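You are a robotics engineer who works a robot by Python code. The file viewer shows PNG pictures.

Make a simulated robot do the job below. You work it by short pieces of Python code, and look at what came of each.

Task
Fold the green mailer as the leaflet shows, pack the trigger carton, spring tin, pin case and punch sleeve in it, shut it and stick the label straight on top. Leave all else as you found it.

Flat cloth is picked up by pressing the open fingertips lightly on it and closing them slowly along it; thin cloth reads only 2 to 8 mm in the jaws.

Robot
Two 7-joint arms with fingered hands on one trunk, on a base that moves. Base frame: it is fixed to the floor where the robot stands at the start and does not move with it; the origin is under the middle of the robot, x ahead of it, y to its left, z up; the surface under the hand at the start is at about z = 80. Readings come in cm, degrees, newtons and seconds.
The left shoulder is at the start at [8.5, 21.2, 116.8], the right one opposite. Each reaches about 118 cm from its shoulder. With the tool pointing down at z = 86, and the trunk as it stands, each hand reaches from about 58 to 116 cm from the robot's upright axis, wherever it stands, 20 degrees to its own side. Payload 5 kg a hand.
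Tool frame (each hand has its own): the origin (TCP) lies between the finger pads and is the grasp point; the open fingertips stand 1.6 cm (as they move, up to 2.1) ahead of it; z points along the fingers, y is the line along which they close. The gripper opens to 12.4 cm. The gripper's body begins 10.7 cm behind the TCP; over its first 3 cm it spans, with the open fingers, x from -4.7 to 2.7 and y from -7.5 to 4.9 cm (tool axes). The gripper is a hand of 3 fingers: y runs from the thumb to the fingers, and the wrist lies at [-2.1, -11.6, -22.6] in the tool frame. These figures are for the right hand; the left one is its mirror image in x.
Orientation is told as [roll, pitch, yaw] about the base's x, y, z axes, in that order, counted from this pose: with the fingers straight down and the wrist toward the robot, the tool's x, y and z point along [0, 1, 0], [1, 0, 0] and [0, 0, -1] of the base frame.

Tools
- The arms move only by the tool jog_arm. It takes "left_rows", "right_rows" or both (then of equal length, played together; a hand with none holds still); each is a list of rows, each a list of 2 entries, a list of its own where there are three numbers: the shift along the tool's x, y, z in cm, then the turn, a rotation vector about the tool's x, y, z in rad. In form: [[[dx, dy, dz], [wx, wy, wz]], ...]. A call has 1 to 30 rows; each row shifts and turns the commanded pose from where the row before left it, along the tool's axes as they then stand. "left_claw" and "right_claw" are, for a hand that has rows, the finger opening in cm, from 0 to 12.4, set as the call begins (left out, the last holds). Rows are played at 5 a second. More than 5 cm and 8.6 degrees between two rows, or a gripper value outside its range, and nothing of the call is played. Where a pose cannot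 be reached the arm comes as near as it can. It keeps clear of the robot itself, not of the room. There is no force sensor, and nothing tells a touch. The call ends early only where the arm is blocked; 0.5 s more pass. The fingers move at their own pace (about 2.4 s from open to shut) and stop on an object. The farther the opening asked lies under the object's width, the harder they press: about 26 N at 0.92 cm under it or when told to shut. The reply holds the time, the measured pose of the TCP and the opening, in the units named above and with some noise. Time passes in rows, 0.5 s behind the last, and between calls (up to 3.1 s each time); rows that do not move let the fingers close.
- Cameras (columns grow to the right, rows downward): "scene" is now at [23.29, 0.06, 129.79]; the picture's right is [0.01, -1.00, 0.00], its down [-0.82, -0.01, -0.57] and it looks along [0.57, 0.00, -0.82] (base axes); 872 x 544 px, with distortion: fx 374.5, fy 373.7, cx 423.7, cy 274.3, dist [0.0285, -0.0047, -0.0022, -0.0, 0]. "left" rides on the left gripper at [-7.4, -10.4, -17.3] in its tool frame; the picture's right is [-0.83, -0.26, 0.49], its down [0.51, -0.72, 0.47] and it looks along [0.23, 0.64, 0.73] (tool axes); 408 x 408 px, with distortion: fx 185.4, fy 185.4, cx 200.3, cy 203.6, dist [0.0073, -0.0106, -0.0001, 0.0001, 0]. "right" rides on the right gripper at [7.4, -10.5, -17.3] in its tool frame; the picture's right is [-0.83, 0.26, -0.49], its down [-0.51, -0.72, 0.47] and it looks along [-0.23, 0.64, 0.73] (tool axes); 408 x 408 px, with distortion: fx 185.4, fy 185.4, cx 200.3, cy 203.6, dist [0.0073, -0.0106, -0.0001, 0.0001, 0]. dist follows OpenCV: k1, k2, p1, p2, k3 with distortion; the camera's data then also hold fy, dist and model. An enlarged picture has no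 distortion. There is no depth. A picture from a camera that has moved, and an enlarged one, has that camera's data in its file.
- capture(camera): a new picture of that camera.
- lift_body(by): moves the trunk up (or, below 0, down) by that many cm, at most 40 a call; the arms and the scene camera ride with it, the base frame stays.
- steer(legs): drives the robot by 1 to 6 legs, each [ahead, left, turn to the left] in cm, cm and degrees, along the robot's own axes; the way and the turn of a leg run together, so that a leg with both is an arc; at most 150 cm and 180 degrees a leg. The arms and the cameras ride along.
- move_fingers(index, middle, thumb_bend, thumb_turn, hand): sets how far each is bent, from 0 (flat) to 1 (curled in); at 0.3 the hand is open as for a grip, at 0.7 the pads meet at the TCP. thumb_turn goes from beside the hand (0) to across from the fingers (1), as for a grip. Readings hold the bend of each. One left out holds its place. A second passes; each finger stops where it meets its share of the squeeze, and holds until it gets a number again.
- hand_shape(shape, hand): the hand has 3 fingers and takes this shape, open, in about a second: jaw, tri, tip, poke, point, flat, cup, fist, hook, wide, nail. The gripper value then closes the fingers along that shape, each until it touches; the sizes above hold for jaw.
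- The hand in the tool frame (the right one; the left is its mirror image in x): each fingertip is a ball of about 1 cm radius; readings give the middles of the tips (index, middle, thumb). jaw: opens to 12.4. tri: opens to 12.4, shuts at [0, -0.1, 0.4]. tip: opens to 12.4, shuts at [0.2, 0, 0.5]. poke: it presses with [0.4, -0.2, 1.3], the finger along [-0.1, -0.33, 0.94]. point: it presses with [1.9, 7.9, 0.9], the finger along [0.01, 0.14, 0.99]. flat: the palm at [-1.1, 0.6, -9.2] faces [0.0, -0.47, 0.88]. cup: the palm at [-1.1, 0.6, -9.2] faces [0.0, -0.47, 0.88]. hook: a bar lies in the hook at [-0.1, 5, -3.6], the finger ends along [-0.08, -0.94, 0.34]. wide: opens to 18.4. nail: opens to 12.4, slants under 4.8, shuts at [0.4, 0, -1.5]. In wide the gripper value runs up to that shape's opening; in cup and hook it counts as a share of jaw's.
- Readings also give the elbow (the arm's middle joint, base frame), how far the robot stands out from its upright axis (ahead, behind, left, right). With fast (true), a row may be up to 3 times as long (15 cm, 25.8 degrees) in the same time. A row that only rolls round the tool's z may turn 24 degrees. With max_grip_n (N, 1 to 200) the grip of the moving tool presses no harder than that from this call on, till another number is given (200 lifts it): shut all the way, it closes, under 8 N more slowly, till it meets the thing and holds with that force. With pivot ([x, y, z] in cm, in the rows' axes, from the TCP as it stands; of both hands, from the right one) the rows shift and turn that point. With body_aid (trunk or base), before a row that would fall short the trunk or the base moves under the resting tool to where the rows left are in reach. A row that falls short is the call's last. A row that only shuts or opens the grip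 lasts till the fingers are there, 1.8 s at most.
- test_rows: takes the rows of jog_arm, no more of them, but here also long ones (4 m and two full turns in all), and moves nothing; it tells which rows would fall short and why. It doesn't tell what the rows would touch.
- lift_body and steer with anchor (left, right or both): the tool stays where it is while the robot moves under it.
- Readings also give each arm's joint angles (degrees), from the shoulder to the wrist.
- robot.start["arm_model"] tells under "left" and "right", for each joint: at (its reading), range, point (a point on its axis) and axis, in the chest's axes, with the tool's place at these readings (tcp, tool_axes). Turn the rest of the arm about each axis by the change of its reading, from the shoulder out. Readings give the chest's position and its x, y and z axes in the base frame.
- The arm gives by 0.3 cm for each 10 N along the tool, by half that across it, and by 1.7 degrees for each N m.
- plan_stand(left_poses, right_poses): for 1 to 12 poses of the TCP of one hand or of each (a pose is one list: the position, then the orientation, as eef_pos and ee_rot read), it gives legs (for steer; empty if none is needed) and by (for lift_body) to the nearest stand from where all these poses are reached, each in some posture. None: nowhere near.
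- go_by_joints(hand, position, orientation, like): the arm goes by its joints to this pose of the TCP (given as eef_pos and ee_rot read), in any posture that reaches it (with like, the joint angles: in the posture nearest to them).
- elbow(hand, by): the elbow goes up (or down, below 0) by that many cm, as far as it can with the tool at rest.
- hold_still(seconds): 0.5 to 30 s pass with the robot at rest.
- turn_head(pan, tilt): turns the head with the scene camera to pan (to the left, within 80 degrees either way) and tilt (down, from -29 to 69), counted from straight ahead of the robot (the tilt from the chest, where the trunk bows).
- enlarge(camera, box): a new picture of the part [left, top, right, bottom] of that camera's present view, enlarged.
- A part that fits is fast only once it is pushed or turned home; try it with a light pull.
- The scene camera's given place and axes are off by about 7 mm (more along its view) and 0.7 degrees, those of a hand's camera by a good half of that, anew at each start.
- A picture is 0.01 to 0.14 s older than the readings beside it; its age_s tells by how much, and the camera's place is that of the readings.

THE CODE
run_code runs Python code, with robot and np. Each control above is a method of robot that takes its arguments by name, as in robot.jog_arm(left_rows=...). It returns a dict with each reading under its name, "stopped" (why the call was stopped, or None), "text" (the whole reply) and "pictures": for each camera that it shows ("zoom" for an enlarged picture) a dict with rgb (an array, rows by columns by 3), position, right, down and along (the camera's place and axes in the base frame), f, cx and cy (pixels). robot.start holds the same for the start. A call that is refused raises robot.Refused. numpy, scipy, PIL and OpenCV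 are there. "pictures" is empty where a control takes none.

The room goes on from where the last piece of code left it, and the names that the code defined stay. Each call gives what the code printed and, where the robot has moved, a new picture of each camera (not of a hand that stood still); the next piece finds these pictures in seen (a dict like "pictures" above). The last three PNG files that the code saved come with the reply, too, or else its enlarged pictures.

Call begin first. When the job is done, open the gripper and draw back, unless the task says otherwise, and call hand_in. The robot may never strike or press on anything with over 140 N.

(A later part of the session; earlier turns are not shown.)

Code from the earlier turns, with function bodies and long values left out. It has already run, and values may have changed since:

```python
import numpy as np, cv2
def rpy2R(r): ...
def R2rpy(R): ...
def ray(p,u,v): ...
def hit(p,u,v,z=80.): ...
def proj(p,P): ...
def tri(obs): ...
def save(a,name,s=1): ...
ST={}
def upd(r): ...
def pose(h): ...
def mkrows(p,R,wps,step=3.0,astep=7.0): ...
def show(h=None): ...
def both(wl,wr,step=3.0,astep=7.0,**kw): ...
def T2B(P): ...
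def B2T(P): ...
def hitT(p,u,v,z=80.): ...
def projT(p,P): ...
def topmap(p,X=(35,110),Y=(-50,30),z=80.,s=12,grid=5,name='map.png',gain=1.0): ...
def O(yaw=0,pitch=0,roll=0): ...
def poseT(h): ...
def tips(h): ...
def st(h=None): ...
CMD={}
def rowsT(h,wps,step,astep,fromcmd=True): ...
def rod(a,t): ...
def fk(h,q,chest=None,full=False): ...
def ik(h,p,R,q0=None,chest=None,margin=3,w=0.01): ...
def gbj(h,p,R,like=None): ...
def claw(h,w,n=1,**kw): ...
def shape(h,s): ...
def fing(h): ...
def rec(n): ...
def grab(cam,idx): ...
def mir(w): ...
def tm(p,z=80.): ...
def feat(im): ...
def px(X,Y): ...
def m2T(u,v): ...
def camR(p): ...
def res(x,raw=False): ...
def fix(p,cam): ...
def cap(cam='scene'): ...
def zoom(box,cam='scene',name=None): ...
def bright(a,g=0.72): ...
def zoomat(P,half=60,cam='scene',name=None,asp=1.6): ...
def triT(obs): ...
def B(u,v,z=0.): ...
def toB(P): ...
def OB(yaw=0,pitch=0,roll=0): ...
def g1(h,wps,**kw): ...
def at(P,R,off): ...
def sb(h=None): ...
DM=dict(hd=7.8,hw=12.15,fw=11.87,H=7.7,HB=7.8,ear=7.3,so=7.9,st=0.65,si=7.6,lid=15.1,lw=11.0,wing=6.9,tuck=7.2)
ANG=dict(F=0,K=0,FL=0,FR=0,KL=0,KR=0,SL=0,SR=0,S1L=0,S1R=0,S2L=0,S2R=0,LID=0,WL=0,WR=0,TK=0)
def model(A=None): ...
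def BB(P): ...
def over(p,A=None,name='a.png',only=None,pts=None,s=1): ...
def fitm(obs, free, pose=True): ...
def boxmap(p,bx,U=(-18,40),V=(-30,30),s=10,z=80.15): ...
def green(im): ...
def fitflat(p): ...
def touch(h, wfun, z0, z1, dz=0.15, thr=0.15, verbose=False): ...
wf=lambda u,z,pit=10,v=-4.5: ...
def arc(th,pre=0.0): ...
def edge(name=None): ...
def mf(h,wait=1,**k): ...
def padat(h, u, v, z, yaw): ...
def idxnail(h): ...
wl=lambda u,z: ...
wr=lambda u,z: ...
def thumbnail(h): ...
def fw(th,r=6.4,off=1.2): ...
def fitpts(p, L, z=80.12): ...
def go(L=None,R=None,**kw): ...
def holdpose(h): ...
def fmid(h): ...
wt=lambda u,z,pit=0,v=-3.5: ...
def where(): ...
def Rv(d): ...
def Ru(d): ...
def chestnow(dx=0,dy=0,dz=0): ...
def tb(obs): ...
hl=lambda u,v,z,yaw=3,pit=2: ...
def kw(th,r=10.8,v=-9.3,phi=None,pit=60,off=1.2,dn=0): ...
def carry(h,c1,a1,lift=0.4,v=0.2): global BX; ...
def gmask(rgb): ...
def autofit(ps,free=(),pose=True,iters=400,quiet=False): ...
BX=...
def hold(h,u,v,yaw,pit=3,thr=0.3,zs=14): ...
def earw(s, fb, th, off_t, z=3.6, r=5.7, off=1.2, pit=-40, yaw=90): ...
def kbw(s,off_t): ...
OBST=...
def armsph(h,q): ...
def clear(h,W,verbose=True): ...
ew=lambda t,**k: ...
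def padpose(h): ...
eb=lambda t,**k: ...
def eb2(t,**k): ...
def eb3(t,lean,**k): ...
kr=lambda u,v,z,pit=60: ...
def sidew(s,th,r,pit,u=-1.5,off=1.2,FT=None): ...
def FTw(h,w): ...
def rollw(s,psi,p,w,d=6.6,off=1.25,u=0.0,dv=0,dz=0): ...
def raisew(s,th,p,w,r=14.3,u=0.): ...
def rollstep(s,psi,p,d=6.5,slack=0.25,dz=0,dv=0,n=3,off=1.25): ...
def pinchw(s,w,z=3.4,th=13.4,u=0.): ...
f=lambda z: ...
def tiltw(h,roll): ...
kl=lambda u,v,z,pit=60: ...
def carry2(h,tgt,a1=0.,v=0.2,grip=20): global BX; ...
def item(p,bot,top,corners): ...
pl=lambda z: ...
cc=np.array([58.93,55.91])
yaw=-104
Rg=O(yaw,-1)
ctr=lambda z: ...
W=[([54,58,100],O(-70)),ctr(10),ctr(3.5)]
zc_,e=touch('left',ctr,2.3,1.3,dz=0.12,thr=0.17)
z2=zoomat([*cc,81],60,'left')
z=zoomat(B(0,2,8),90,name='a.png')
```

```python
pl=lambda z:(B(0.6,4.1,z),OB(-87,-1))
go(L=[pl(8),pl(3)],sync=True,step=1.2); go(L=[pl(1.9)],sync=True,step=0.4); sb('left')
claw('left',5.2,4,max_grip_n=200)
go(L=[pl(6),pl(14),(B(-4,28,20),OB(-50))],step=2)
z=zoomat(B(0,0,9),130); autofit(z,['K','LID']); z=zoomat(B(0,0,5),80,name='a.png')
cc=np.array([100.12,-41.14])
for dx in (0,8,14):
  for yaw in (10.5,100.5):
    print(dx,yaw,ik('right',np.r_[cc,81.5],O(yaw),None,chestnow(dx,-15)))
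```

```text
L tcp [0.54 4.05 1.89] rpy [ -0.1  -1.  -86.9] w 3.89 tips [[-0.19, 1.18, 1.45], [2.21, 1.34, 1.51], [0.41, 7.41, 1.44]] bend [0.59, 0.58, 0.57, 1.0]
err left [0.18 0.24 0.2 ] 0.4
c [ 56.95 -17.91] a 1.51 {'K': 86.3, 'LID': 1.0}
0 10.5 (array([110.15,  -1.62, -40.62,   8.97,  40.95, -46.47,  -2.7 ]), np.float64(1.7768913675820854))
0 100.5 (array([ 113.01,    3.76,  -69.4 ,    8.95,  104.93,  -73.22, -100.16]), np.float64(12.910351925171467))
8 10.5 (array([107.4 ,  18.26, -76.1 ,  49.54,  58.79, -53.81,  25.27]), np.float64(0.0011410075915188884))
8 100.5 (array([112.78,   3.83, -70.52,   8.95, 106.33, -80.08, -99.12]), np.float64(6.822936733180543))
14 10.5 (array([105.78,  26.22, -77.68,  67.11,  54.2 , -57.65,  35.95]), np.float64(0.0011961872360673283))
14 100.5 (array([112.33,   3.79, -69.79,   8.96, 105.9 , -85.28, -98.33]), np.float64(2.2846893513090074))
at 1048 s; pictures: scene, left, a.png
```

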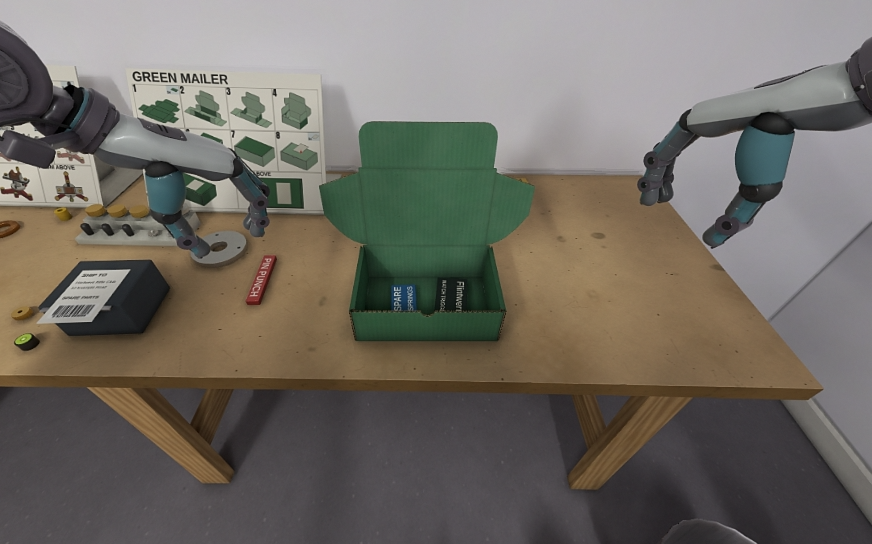

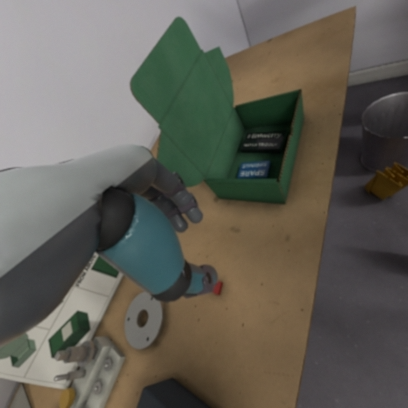

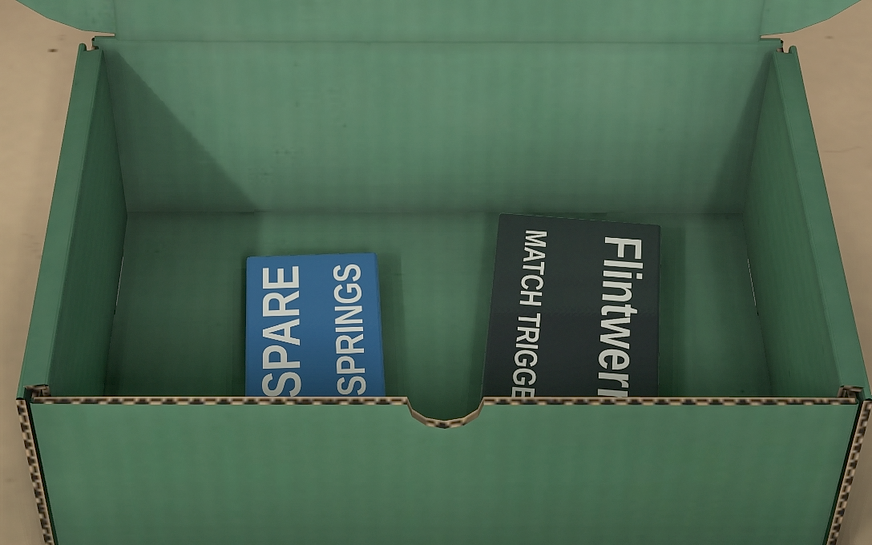

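```python
go(L=[([52,12,106],O(-30))],R=[([60,-62,104],O(10))])
r=upd(robot.steer(legs=[[9,-14,0]],anchor='both')); CMD.clear(); where()
holdpose('right'); HR=fmid('right')
zc=zoomat([100,-41,81],40,name='a.png')
f=lambda x,y,z:at([x,y,80+z],O(10,-3),HR)
W=[f(85,-52,16),f(100,-41.1,10),f(100,-41.1,4)]; clear('right',W); go(R=W,test=True,sync=True)
```

```text
robot [ -3.29 -31.98] 0.8000000000000007 cam [ 20.47 -31.53 132.26]
right fingers 5.35 [0.17, 0.12, 1.0, 0.3] [[1.1, 9.43, -0.66], [-1.5, 10.86, -0.62], [3.92, 4.13, -4.08]]
right {} [104.  35. -77.  83.  49. -60.  44.]
every row is in reach
right fingertips at the last pose, as now bent (base frame): [[106.7, 2.0, 83.9], [109.4, 0.7, 83.9], [100.6, 1.4, 87.1]]
at 1060 s; pictures: scene, right, left, a.png
```

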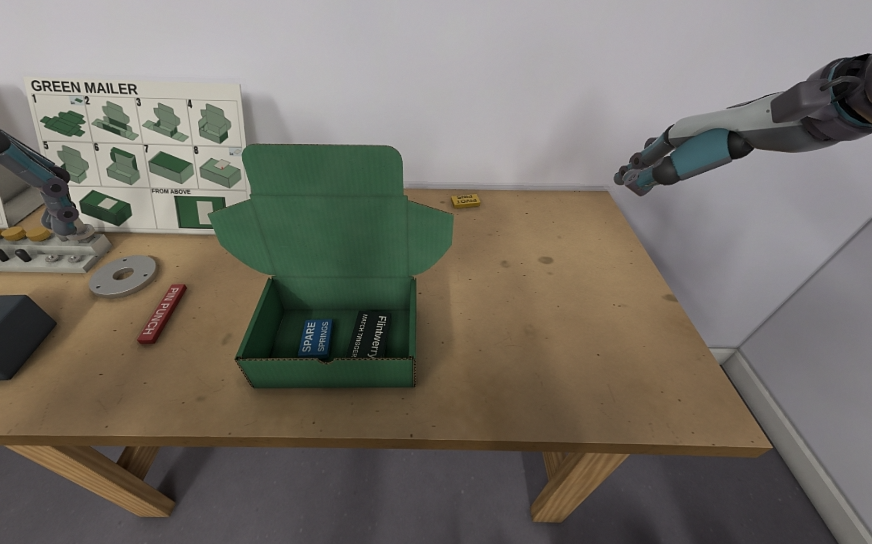

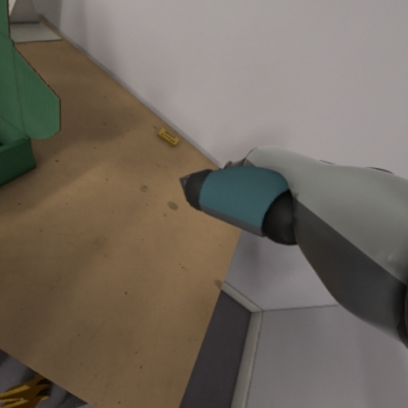

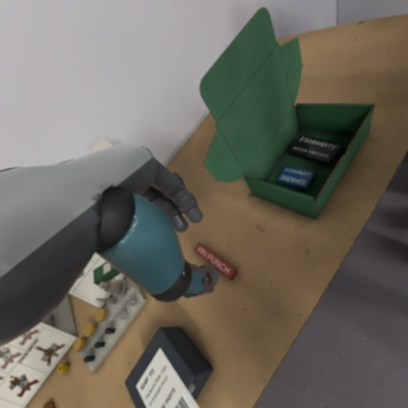

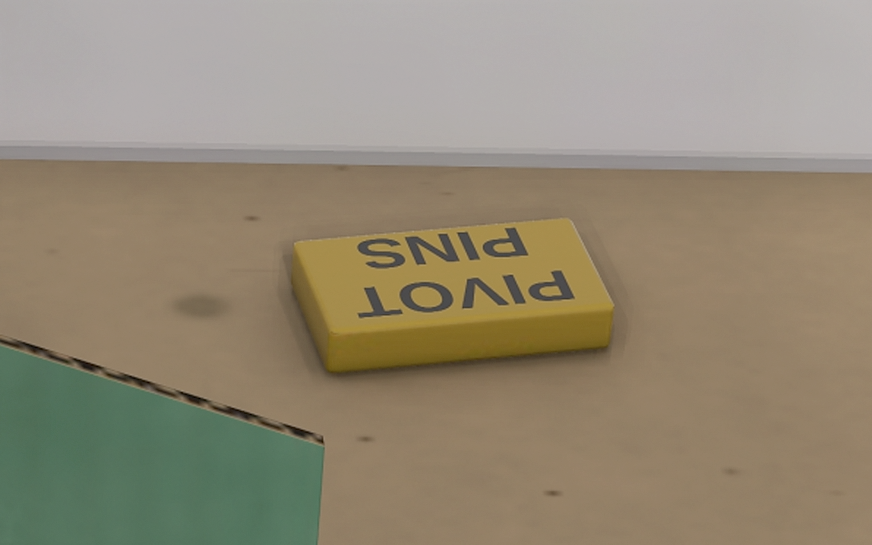

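```python
cc=item(zc,(329,373),(329,333),[(329,333),(293,241),(572,217),(614,305)])
go(R=W,sync=True,step=2.5)
zc_,e=touch('right',lambda z:f(100,-41.1,z),2.7,1.3,dz=0.15,thr=0.2); print(zc_,e); st('right')
go(R=[f(93,-46.5,zc_)],step=0.6); go(R=[f(93,-46.5,8),f(82,-60,16)],step=2)
shape('right','jaw')
zc=zoomat([95,-45,81],45,name='a.png')
```

```text
h 1.05 c [100.17 -41.19] e1 3.73 10.0 e2 6.59 -78.9
err right [ 0.06 -0.06 -0.32] 0.9
err right [ 0.01 -0.13 -0.36] 1.2
1.5000000000000009 0.23999999999999488
R [ 90.01 -42.53  80.69] rpy [ 0.4 -4.1 10. ] w 5.81 tips [[98.94, -39.83, 82.12], [100.95, -42.25, 82.06], [93.41, -37.53, 86.22]] J [102.2, 35.0, -76.5, 82.8, 46.5, -57.7, 44.8]
at 1078 s; pictures: scene, right, a.png
```

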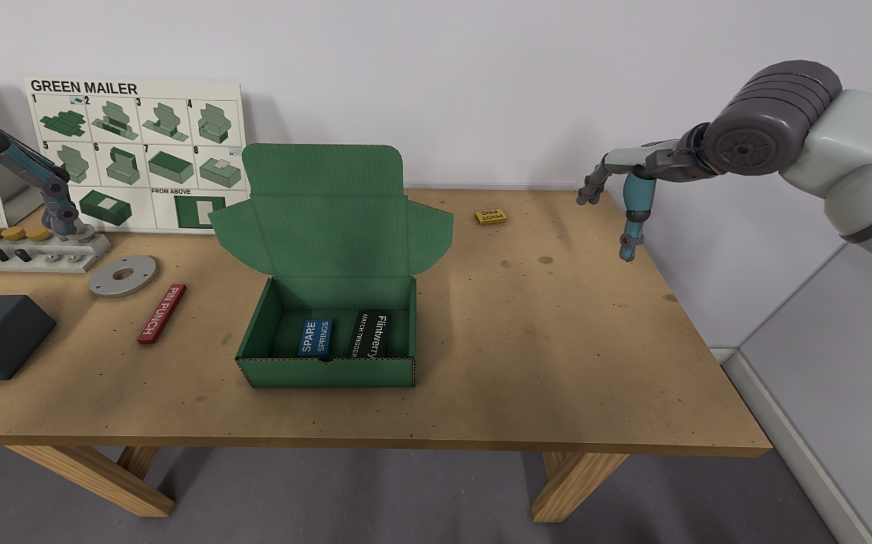

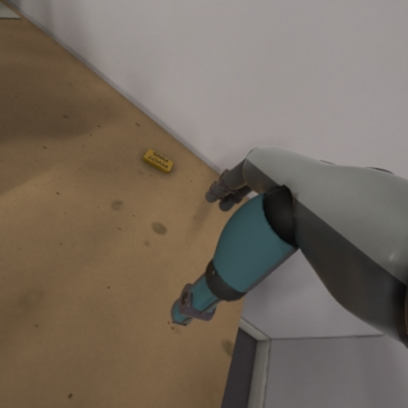

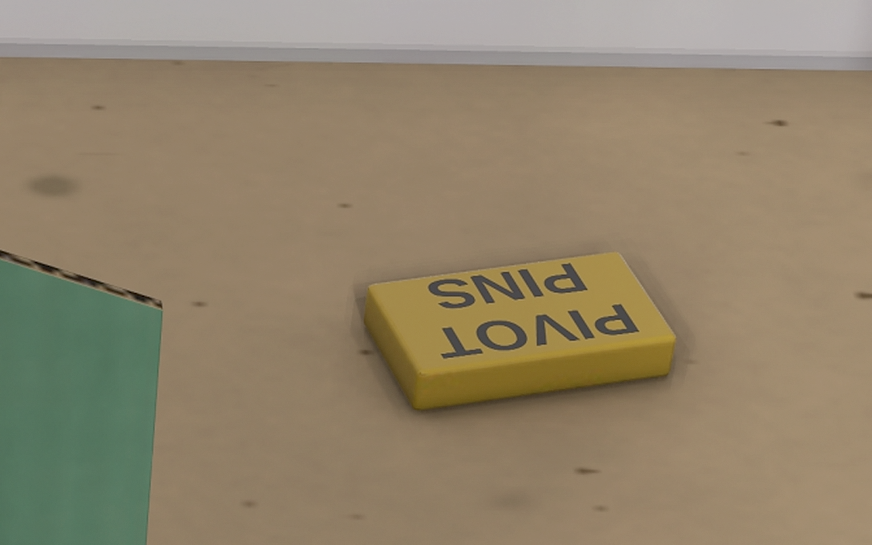

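```python
cc=item(zc,(417,409),(418,371),[(418,371),(367,285),(620,251),(677,338)])
yaw=13.5
Rg=O(yaw,-1); ctr=lambda z:(np.r_[cc,80+z]-Rg@np.array([-0.15,0,0]),Rg)
W=[ctr(10),ctr(3.5)]; clear('right',W)
go(R=W,sync=True,right_claw=5.5,step=2.5)
go(R=[ctr(2.4)],sync=True)
zc_,e=touch('right',ctr,2.2,1.2,dz=0.12,thr=0.17); print(zc_,e); st('right')
go(R=[ctr(zc_+0.12)])
claw('right',2.9,6,max_grip_n=10); st('right')
go(R=[ctr(2.5),ctr(4)],step=0.6); st('right')
z2=zoomat([*cc,83],50,'right'); save(bright(z2['rgb']),'b.png',1.2)
```

```text
h 1.1 c [ 93.53 -46.66] e1 3.67 14.2 e2 6.55 -76.1
right {} [106.  34. -76.  74.  58. -57.  31.]
1.96 0.20000000000000284
R [ 93.34 -46.54  82.11] rpy [-0.2 -0.9 13.7] w 5.38 tips [[96.76, -44.92, 81.65], [97.38, -47.13, 81.69], [89.57, -47.51, 81.68]] J [105.0, 34.2, -75.7, 73.8, 57.0, -56.4, 30.3]
R [ 93.46 -46.48  82.42] rpy [-0.2 -0.9 13.7] w 2.78 tips [[95.39, -45.15, 81.91], [95.94, -47.4, 81.96], [91.05, -47.1, 82.12]] J [105.1, 34.2, -75.7, 73.8, 57.1, -56.6, 30.2]
R [ 93.39 -46.69  84.09] rpy [-0.2 -0.9 13.7] w 2.95 tips [[95.56, -45.27, 83.57], [96.16, -47.65, 83.6], [90.9, -47.24, 83.8]] J [106.0, 34.4, -75.0, 74.5, 57.6, -58.0, 30.0]
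at 1090 s; pictures: scene, right, b.png
```

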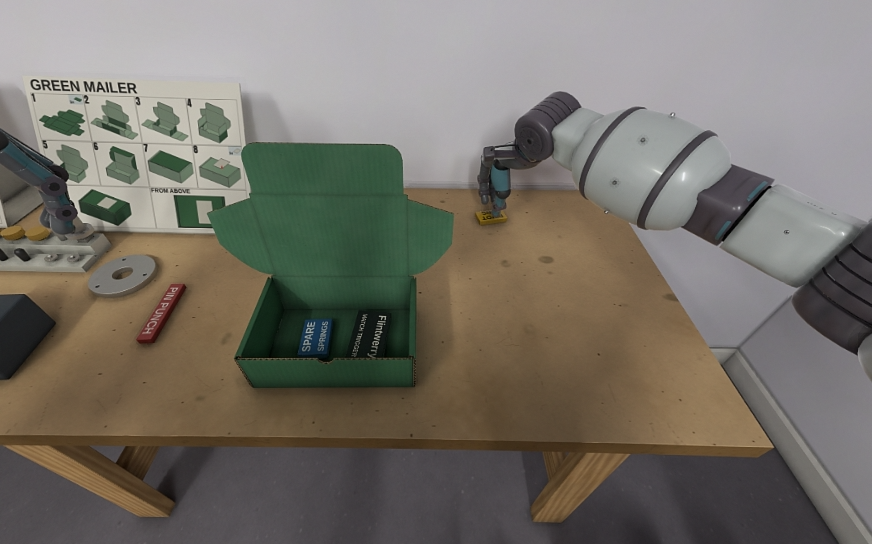

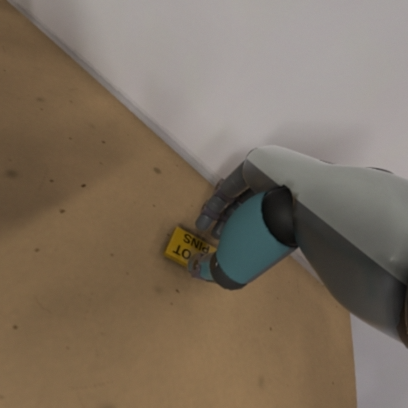

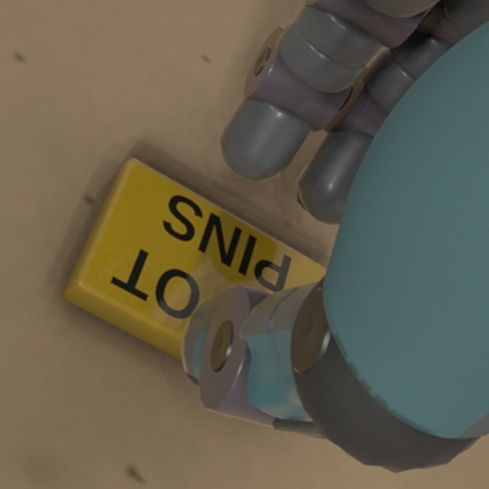

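```python
claw('right',5.6,5)
go(R=[ctr(2.4)],step=0.8); 
for z_ in (1.9,1.6,1.4,1.3):
    go(R=[ctr(z_)]); print(z_,poseT('right')[0],tips('right')[:,2])
    if poseT('right')[0][2]-80-z_>0.25 and z_<1.5: break
claw('right',2.8,6,max_grip_n=10); st('right')
go(R=[ctr(2.5),ctr(4)],step=0.5); st('right')
z2=zoomat([*cc,83],50,'right'); save(bright(z2['rgb']),'b.png',1.2)
```

```text
1.9 [ 93.36 -46.54  82.05] [81.56 81.57 81.74]
1.6 [ 93.28 -46.47  81.67] [81.18 81.19 81.36]
1.4 [ 93.47 -46.56  81.62] [81.13 81.14 81.31]
err right [ 0.03  0.05 -0.3 ] 0.3
1.3 [ 93.47 -46.56  81.6 ] [81.1  81.12 81.3 ]
R [ 93.49 -46.61  81.63] rpy [-0.2 -0.7 13.8] w 3.35 tips [[95.68, -45.15, 81.16], [96.36, -47.56, 81.23], [90.84, -47.28, 81.24]] J [104.7, 33.9, -75.9, 73.3, 57.1, -56.1, 30.1]
R [ 93.44 -46.58  84.12] rpy [-0.1 -0.8 13.7] w 3.3 tips [[95.63, -45.12, 83.65], [96.31, -47.53, 83.72], [90.79, -47.24, 83.72]] J [105.8, 34.3, -75.0, 74.3, 57.6, -58.0, 29.9]
at 1098 s; pictures: scene, right, b.png
```

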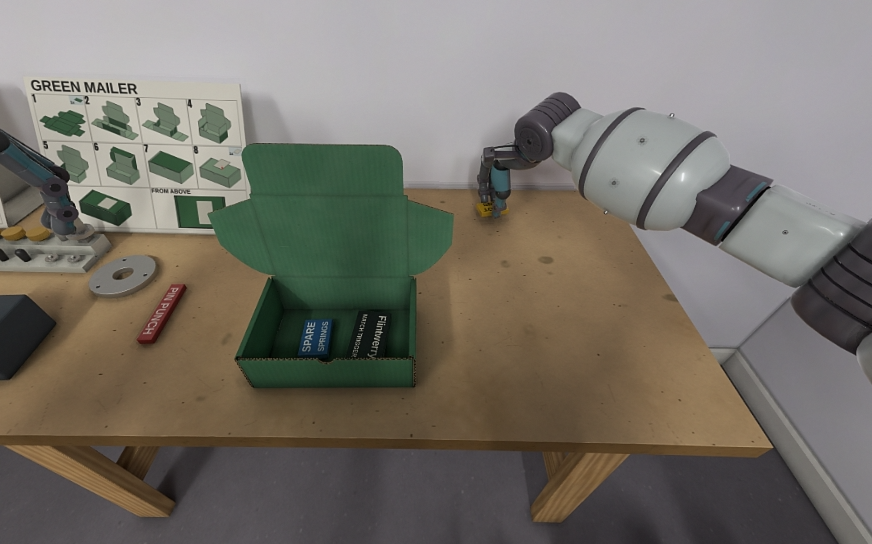

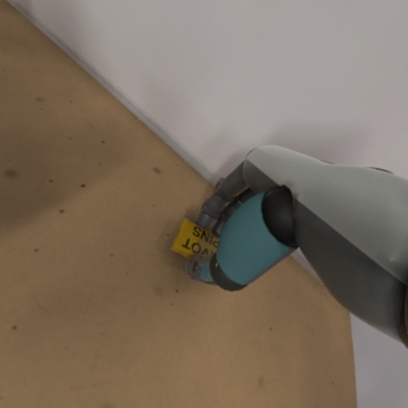

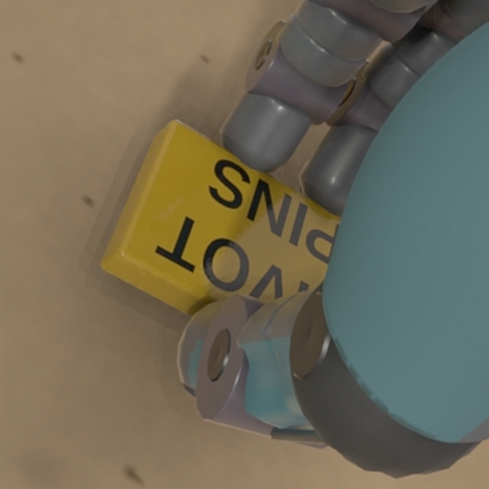

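```python
go(R=[([86,-54,85],O(20,-1)),([70,-56,86],O(45,-1))],step=1.2,astep=3)
r=upd(robot.steer(legs=[[-10,9,0]],anchor='both')); CMD.clear(); where(); st('right')
z=zoomat(B(0,0,9),130); autofit(z,['K','LID'])
W=[(B(1,-32,7),OB(70,-1)),(B(0,-24,12.5),OB(85,-1)),(B(0.4,4.2,12.5),OB(87,-1))]; clear('right',W)
go(R=W,step=1.2,astep=3); sb('right')
z=zoomat(B(0,2,7),80,name='a.png')
```

```text
robot [-13.68 -23.04] 0.5 cam [ 10.5  -22.73 132.21]
R [ 70.02 -56.12  86.03] rpy [ 0.1 -1.1 45. ] w 3.21 tips [[71.21, -53.71, 85.6], [72.95, -55.33, 85.56], [68.1, -58.05, 85.62]] J [101.4, 58.9, -70.3, 86.8, 93.1, -55.4, -22.4]
c [ 56.95 -17.9 ] a 1.48 {'K': 85.9, 'LID': 2.0}
right {} [109.  30. -75.  97.  95. -65. -25.]
R tcp [ 0.34  4.2  12.57] rpy [-0.2 -0.9 86.9] w 3.27 tips [[-0.43, 6.73, 12.09], [2.07, 6.73, 12.24], [0.21, 1.48, 12.17]] bend [0.6, 0.6, 0.6, 1.0]
at 1116 s; pictures: scene, right, a.png
```

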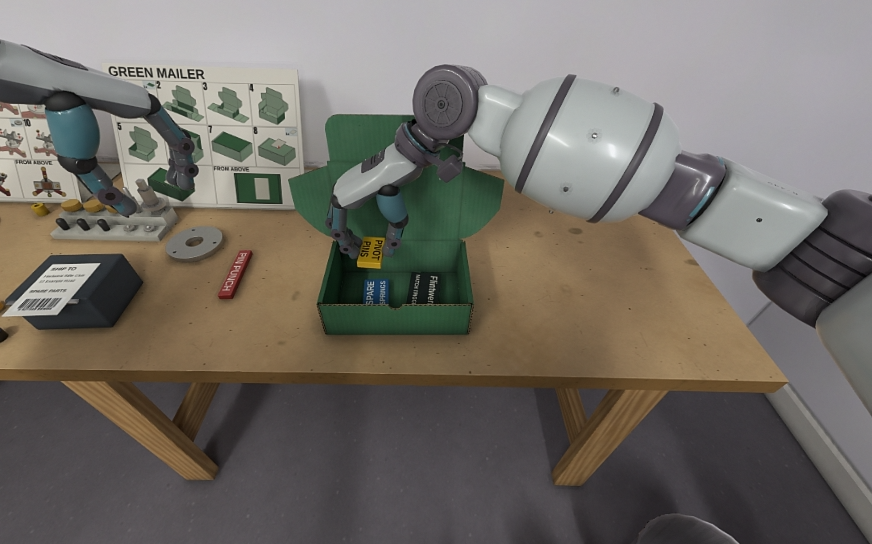

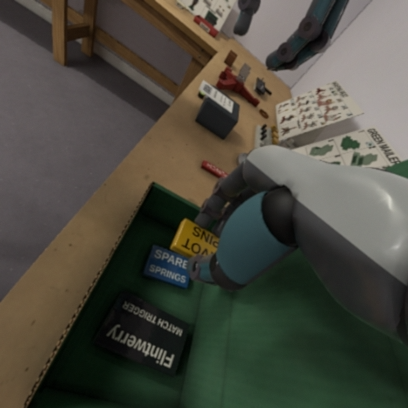

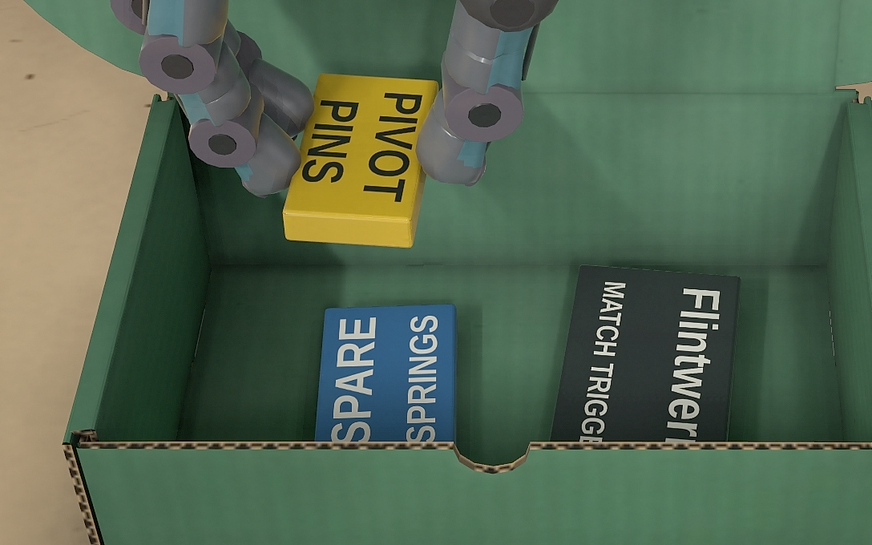

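```python
pl=lambda z:(B(0.5,4.25,z),OB(88,-1))
go(R=[pl(8),pl(4)],sync=True,step=1.2); go(R=[pl(3.0)],sync=True,step=0.4); sb('right')
claw('right',4.6,4,max_grip_n=200)
go(R=[pl(7),pl(14),(B(-4,-28,20),OB(50))],step=2)
z=zoomat(B(0,0,5),80,name='a.png')
cc=np.array([62.92,14.25]); yaw=-87.5
Rg=O(yaw,-1); ctr=lambda z:(np.r_[cc,80+z]-Rg@np.array([0.15,0,0]),Rg)
W=[ctr(12),ctr(3.5)]; clear('left',W)
go(L=W,sync=True,left_claw=4.2,step=2.5)
go(L=[ctr(2.4)],sync=True)
for z_ in (1.9,1.6,1.45,1.35):
    go(L=[ctr(z_)]); print(z_,poseT('left')[0],tips('left')[:,2])
    if poseT('left')[0][2]-80-z_>0.22 and z_<1.5: break
z2=zoomat([*cc,81],70,'left'); save(bright(z2['rgb']),'b.png',1.2)
```

```text
R tcp [0.55 4.23 3.28] rpy [-0.1 -1.1 87.9] w 3.33 tips [[-0.18, 6.91, 2.79], [2.19, 6.81, 2.95], [0.45, 1.46, 2.89]] bend [0.59, 0.6, 0.59, 1.0]
left {} [ 97.  56. -65.  78. 112. -79. -73.]
1.9 [62.86 14.28 81.99] [81.53 81.53 81.64]
1.6 [62.94 14.25 81.73] [81.27 81.27 81.38]
1.45 [62.93 14.2  81.69] [81.22 81.22 81.35]
at 1132 s; pictures: scene, right, left, a.png, b.png
```

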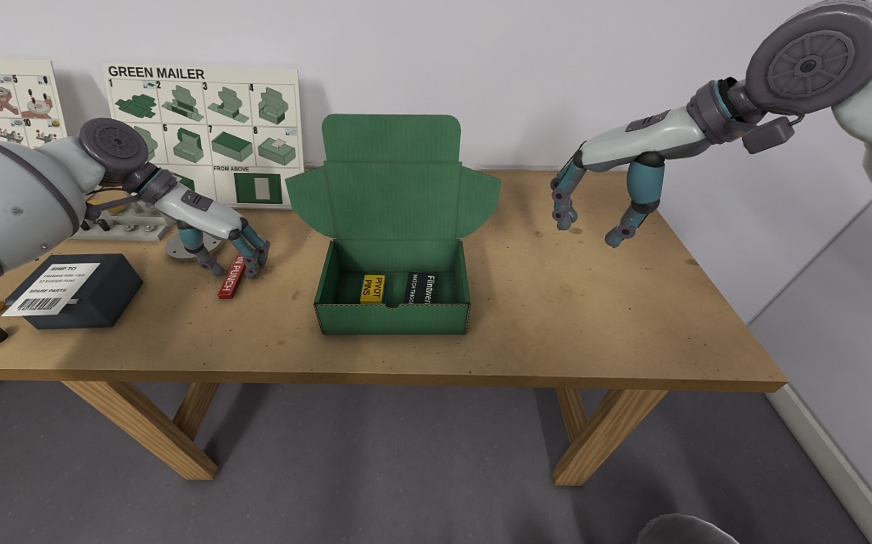

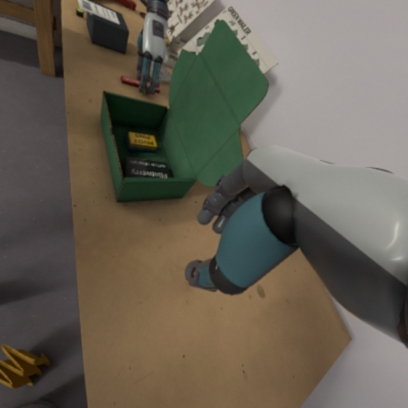

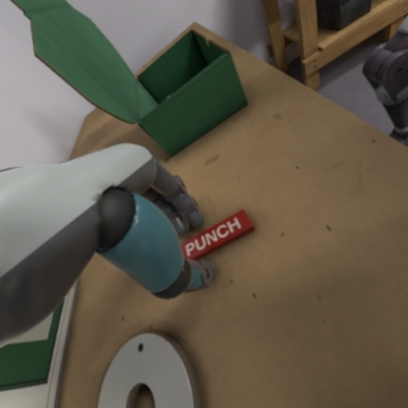

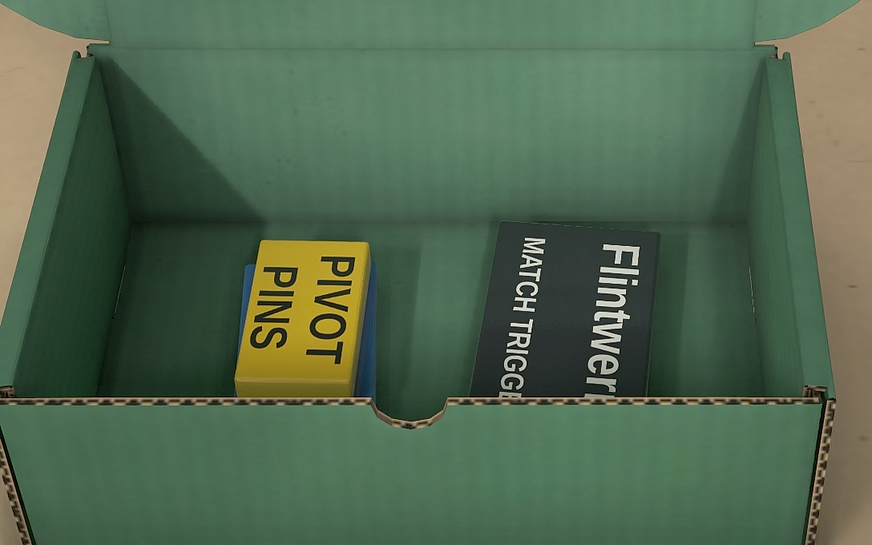

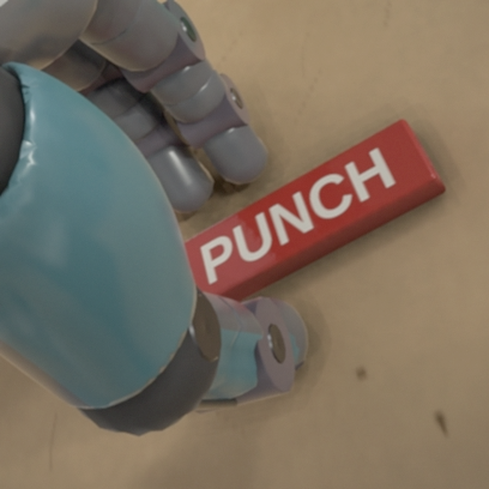

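```python
claw('left',1.4,6,max_grip_n=10); st('left')
go(L=[ctr(2.5),ctr(4)],step=0.5); st('left')
z2=zoomat([*cc,83],70,'left'); save(bright(z2['rgb']),'b.png',1.0)
if ST['left_gripper_width']>1.7:
    W=[(B(0,28,8),OB(-90,-1)),(B(-0.3,22,12.5),OB(-90,-1)),(B(0.3,-4.1,12.5),OB(-90,-1))]; clear('left',W)
    go(L=W,step=1.2); sb('left')
    z=zoomat(B(0,-2,7),80,name='a.png')
```

```text
L [62.92 14.2  81.71] rpy [  0.   -0.5 -87.5] w 1.77 tips [[62.26, 12.48, 81.17], [64.48, 12.42, 81.3], [62.81, 16.41, 81.28]] J [97.3, 56.0, -66.9, 77.8, 112.1, -76.8, -73.6]
L [62.87 14.08 84.15] rpy [ -0.1  -0.7 -87.5] w 1.77 tips [[62.2, 12.36, 83.62], [64.43, 12.3, 83.74], [62.75, 16.29, 83.71]] J [98.4, 56.4, -65.9, 78.7, 112.2, -78.4, -72.1]
left {} [106.  37. -71.  99.  99. -68. -32.]
err left [-0.04  0.31 -0.14] 0.3
L tcp [ 0.33 -4.41 12.64] rpy [ -0.   -1.  -90.3] w 1.77 tips [[-0.42, -6.11, 12.12], [1.8, -6.27, 12.24], [0.32, -2.21, 12.19]] bend [0.65, 0.65, 0.63, 1.0]
at 1143 s; pictures: scene, left, b.png, a.png
```

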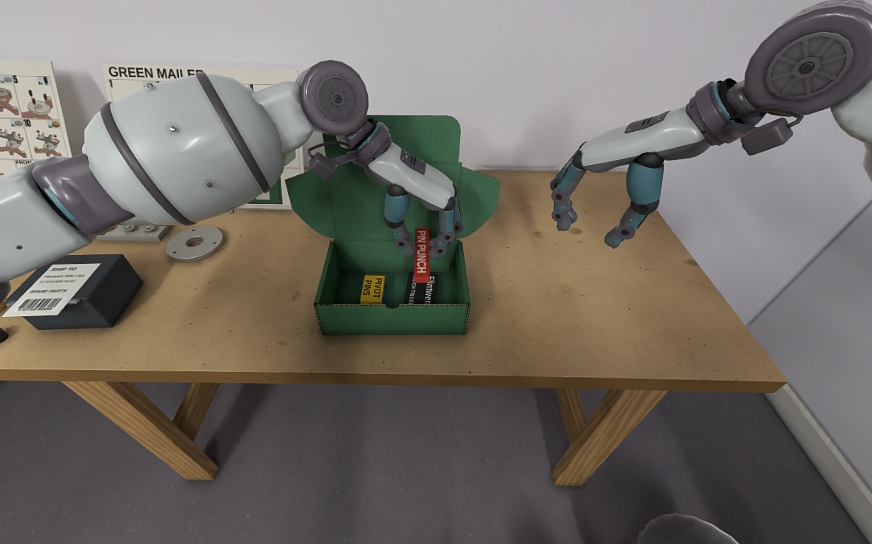

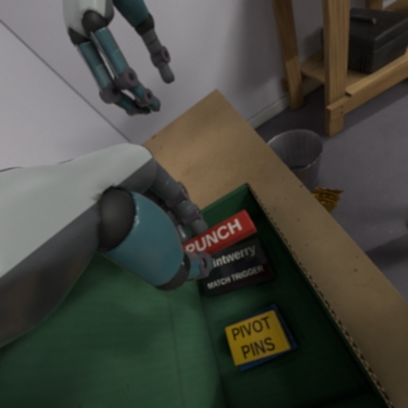

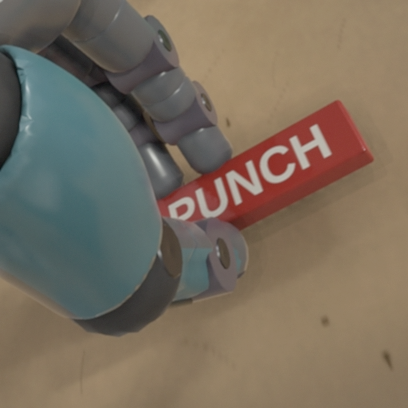

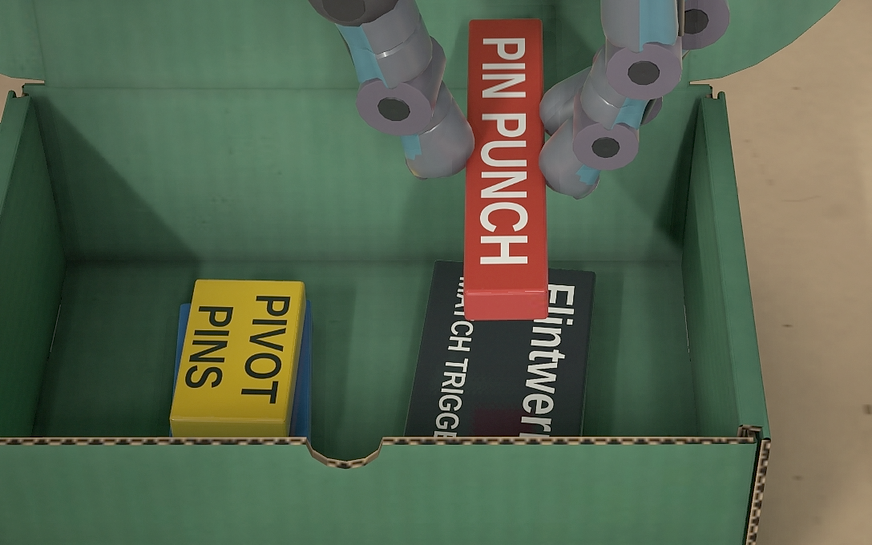

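```python
a=toB(hitT(z,507,290,92.05)); b=toB(hitT(z,505,21,92.05)); print(a,b)
du=0.7-(a[0]+b[0])/2; print(du)
pl=lambda z:(B(0.33+du,-4.1,z),OB(-90,-1))
go(L=[pl(9),pl(4.5)],sync=True,step=1.2); go(L=[pl(3.45)],sync=True,step=0.4); sb('left')
claw('left',3.3,4,max_grip_n=200)
go(L=[pl(7),pl(14),(B(-4,28,20),OB(-50))],step=2)
z=zoomat(B(0,0,9),130); autofit(z,['K','LID']); z=zoomat(B(0,0,5),80,name='a.png'); z2=zoomat(B(0,0,3),60,'right'); save(bright(z2['rgb']),'b.png',1.2)
```

```text
[-5.89 -4.18 12.05] [ 6.54 -4.21 12.05]
0.37602459980487235
L tcp [ 0.72 -4.09  3.67] rpy [  0.1  -0.9 -89.8] w 1.77 tips [[-0.01, -5.79, 3.15], [2.21, -5.94, 3.27], [0.69, -1.89, 3.23]] bend [0.65, 0.65, 0.63, 1.0]
c [ 56.94 -17.57] a 1.42 {'K': 84.9, 'LID': 3.9}
at 1153 s; pictures: scene, left, a.png, b.png
```

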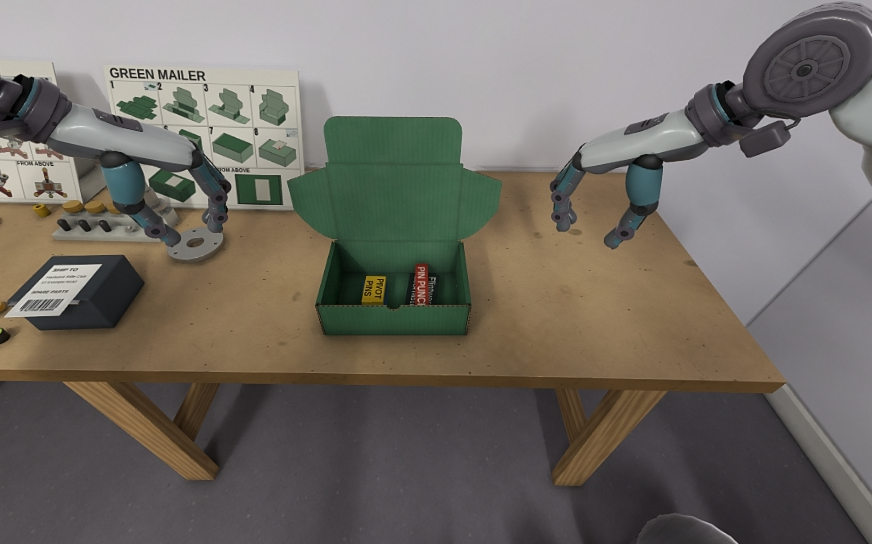

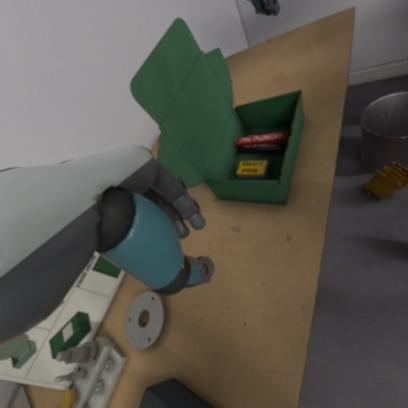

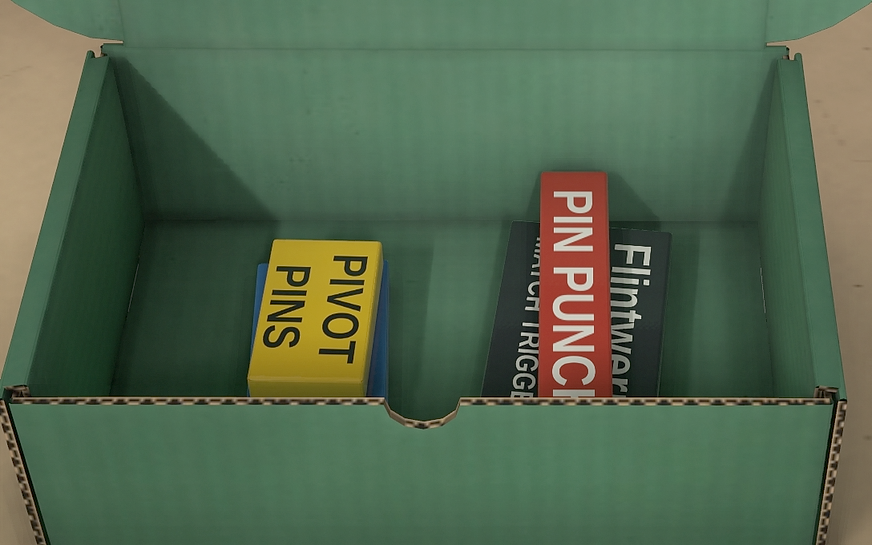

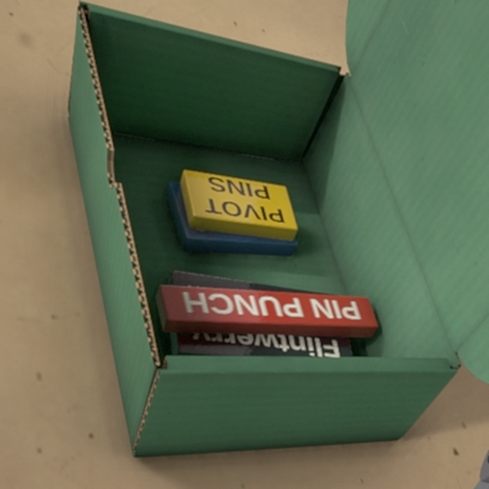

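```python
M=model(); print(M['LID'][1],M['TK'][1][3])
RL=OB(0,0,-70)
WL=[(B(4,30,22),OB(-10,0,-40)),(B(8.65,26,24.5),RL),(B(8.65,19,22),RL),(B(8.65,9.0,18.6),RL)]
clear('left',WL); go(L=WL,test=True,sync=True)
go(L=WL[:2],sync=True,left_claw=3.5,step=2.5); go(L=WL[2:],sync=True,step=1.5); sb('left')
z=zoomat(B(6,6,18),110); over(z,name='a.png')
```

```text
[[  8.49  11.     7.87]
 [  8.81  11.    22.97]
 [  8.81 -11.    22.97]
 [  8.49 -11.     7.87]] [ 8.96  8.8  30.16]
left {} [ 97.  62. -74. 105. 111. -16.  43.]
every row is in reach
left fingertips at the last pose, as now bent (base frame): [[66.1, 18.2, 99.1], [65.7, 19.0, 96.8], [61.1, 16.4, 98.3]]
L tcp [ 8.75  8.89 18.58] rpy [-69.7   0.4   0.1] w 3.46 tips [[11.46, 8.11, 19.23], [11.5, 9.02, 16.85], [5.88, 8.5, 18.47]] bend [0.59, 0.59, 0.59, 1.0]
at 1160 s; pictures: scene, left, a.png
```

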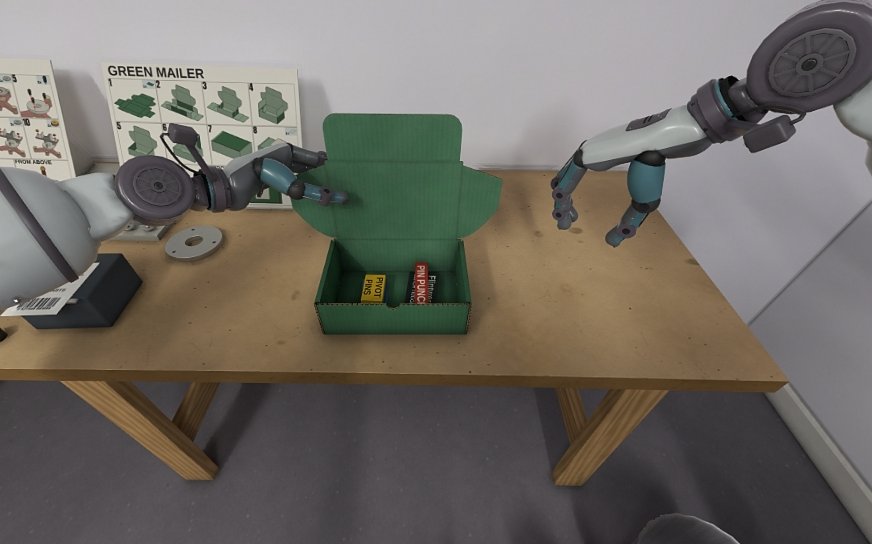

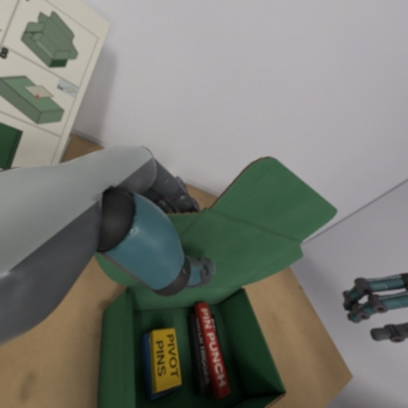

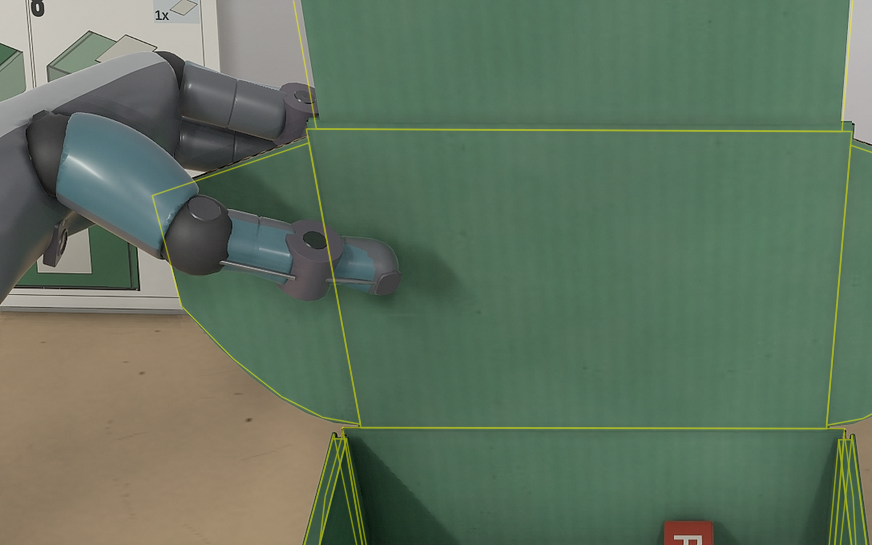

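```python
sb('left'); sb('right'); where()
print(BX, ANG)
p=cap('scene')
over(p,ANG,'ov.png')
```

```text
L tcp [ 8.75  8.89 18.58] rpy [-69.7   0.4   0.1] w 3.46 tips [[11.46, 8.11, 19.23], [11.5, 9.02, 16.85], [5.88, 8.5, 18.47]] bend [0.59, 0.59, 0.59, 1.0]
R tcp [ -3.86 -28.39  19.99] rpy [ 0.3  0.2 50.2] w 4.51 tips [[-2.32, -25.36, 19.52], [-0.56, -26.87, 19.52], [-6.06, -31.02, 19.56]] bend [0.54, 0.55, 0.55, 1.0]
robot [-13.7  -23.03] 0.5 cam [ 10.48 -22.72 132.05]
{'c': array([ 56.94, -17.57]), 'a': 1.4189064009064125} {'F': 90.16493018306008, 'K': 84.89329507459637, 'FL': 90, 'FR': 90, 'KL': 90, 'KR': 90, 'SL': 90, 'SR': 90, 'S1L': 90, 'S1R': 90, 'S2L': 90, 'S2R': 90, 'LID': 3.9218718465412534, 'WL': 0, 'WR': 0, 'TK': 0}
at 1160 s; pictures: ov.png
```

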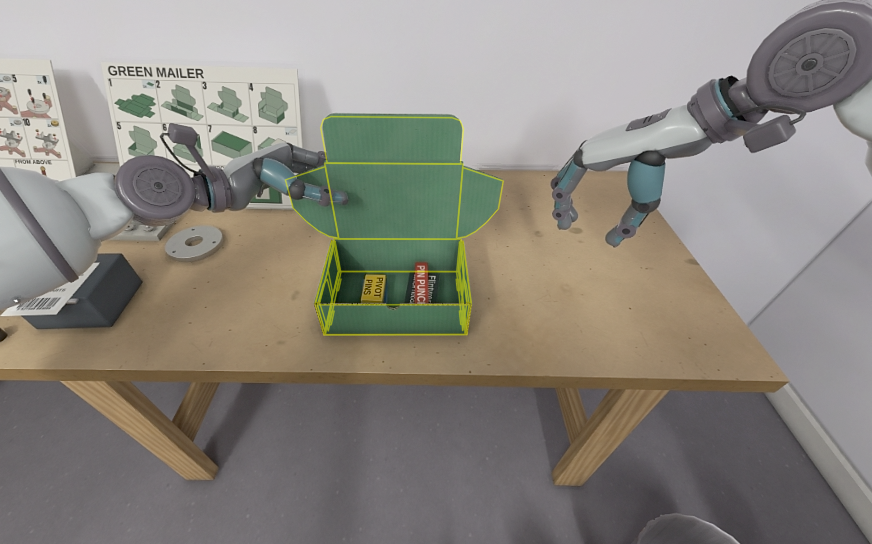

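```python
z=zoom([95,55,305,215],'scene','leaf.png')
import os
print([f for f in os.listdir('.') if f.endswith('.png')])
print(DM)
```

```text
['leaf.png', 'look-70.png', 'look75.png', 'a.png', 'c.png', 'map.png', 'look0.png', 'ov.png', 'b.png']
{'hd': 7.8, 'hw': 12.15, 'fw': 11.87, 'H': 7.7, 'HB': 7.8, 'ear': 7.3, 'so': 7.9, 'st': 0.65, 'si': 7.6, 'lid': 15.1, 'lw': 11.0, 'wing': 6.9, 'tuck': 7.2}
at 1160 s; pictures: leaf.png
```

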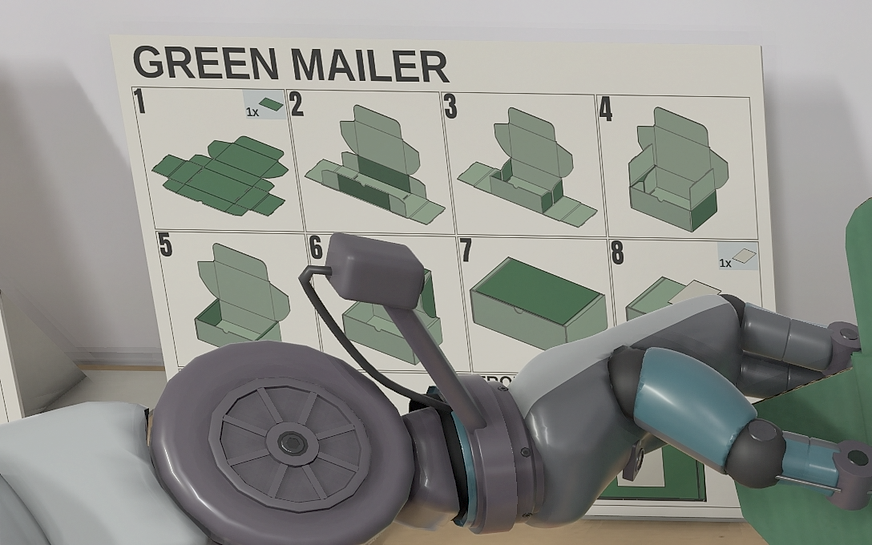

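```python
claw('left',0,6); sb('left')
p=cap('scene'); 
M=model(); print(M['LID'][0],M['TK'][0])
claw('right',12.4,6)
FT=FTw('right',12.4); print(FT)
def tkpose(th,r=5.5,off=1.2,v=1.0,pitch=0,cr=(8.75,22.97)):
    t=np.radians(th); u=cr[0]-r*np.sin(t)+off*np.cos(t); z=cr[1]+r*np.cos(t)+off*np.sin(t)
    return at(B(u,v,z),OB(0,pitch),FT)
W=[at(B(2,-22,34),OB(30),FT),at(B(11.5,1,34),OB(0),FT),at(B(11.5,1,28.5),OB(0),FT)]+[tkpose(t) for t in range(0,111,10)]
clear('right',W)
go(R=W[:3],sync=True); sb('right'); sb('left')
```

```text
L tcp [ 8.7   8.94 18.53] rpy [-69.7   0.3   0.1] w 0.02 tips [[9.5, 8.27, 19.1], [9.43, 9.04, 16.93], [7.74, 8.67, 18.47]] bend [0.71, 0.7, 0.7, 1.0]
(array([8.49, 0.  , 7.87]), array([0.02, 0.  , 1.  ]), array([0., 1., 0.]), array([-1.  ,  0.  ,  0.02])) (array([ 8.81,  0.  , 22.97]), array([0.02, 0.  , 1.  ]), array([0., 1., 0.]), array([-1.  ,  0.  ,  0.02]))
[-0.35  7.22  0.5 ]
right {} [125.  28. -82. 119.  60. -96.  86.]
R tcp [ 4.31  1.39 28.89] rpy [-0.1 -0.1 -0.1] w 11.8 tips [[11.33, 2.32, 28.52], [11.49, -0.21, 28.43], [-2.95, 1.42, 28.63]] bend [0.31, 0.3, 0.33, 0.97]
L tcp [ 8.67  8.95 18.5 ] rpy [-69.8   0.3  -0. ] w 0.01 tips [[9.49, 8.26, 19.2], [9.32, 9.01, 16.85], [7.65, 8.62, 18.51]] bend [0.71, 0.71, 0.69, 1.0]
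at 1172 s; pictures: scene, right, left
```

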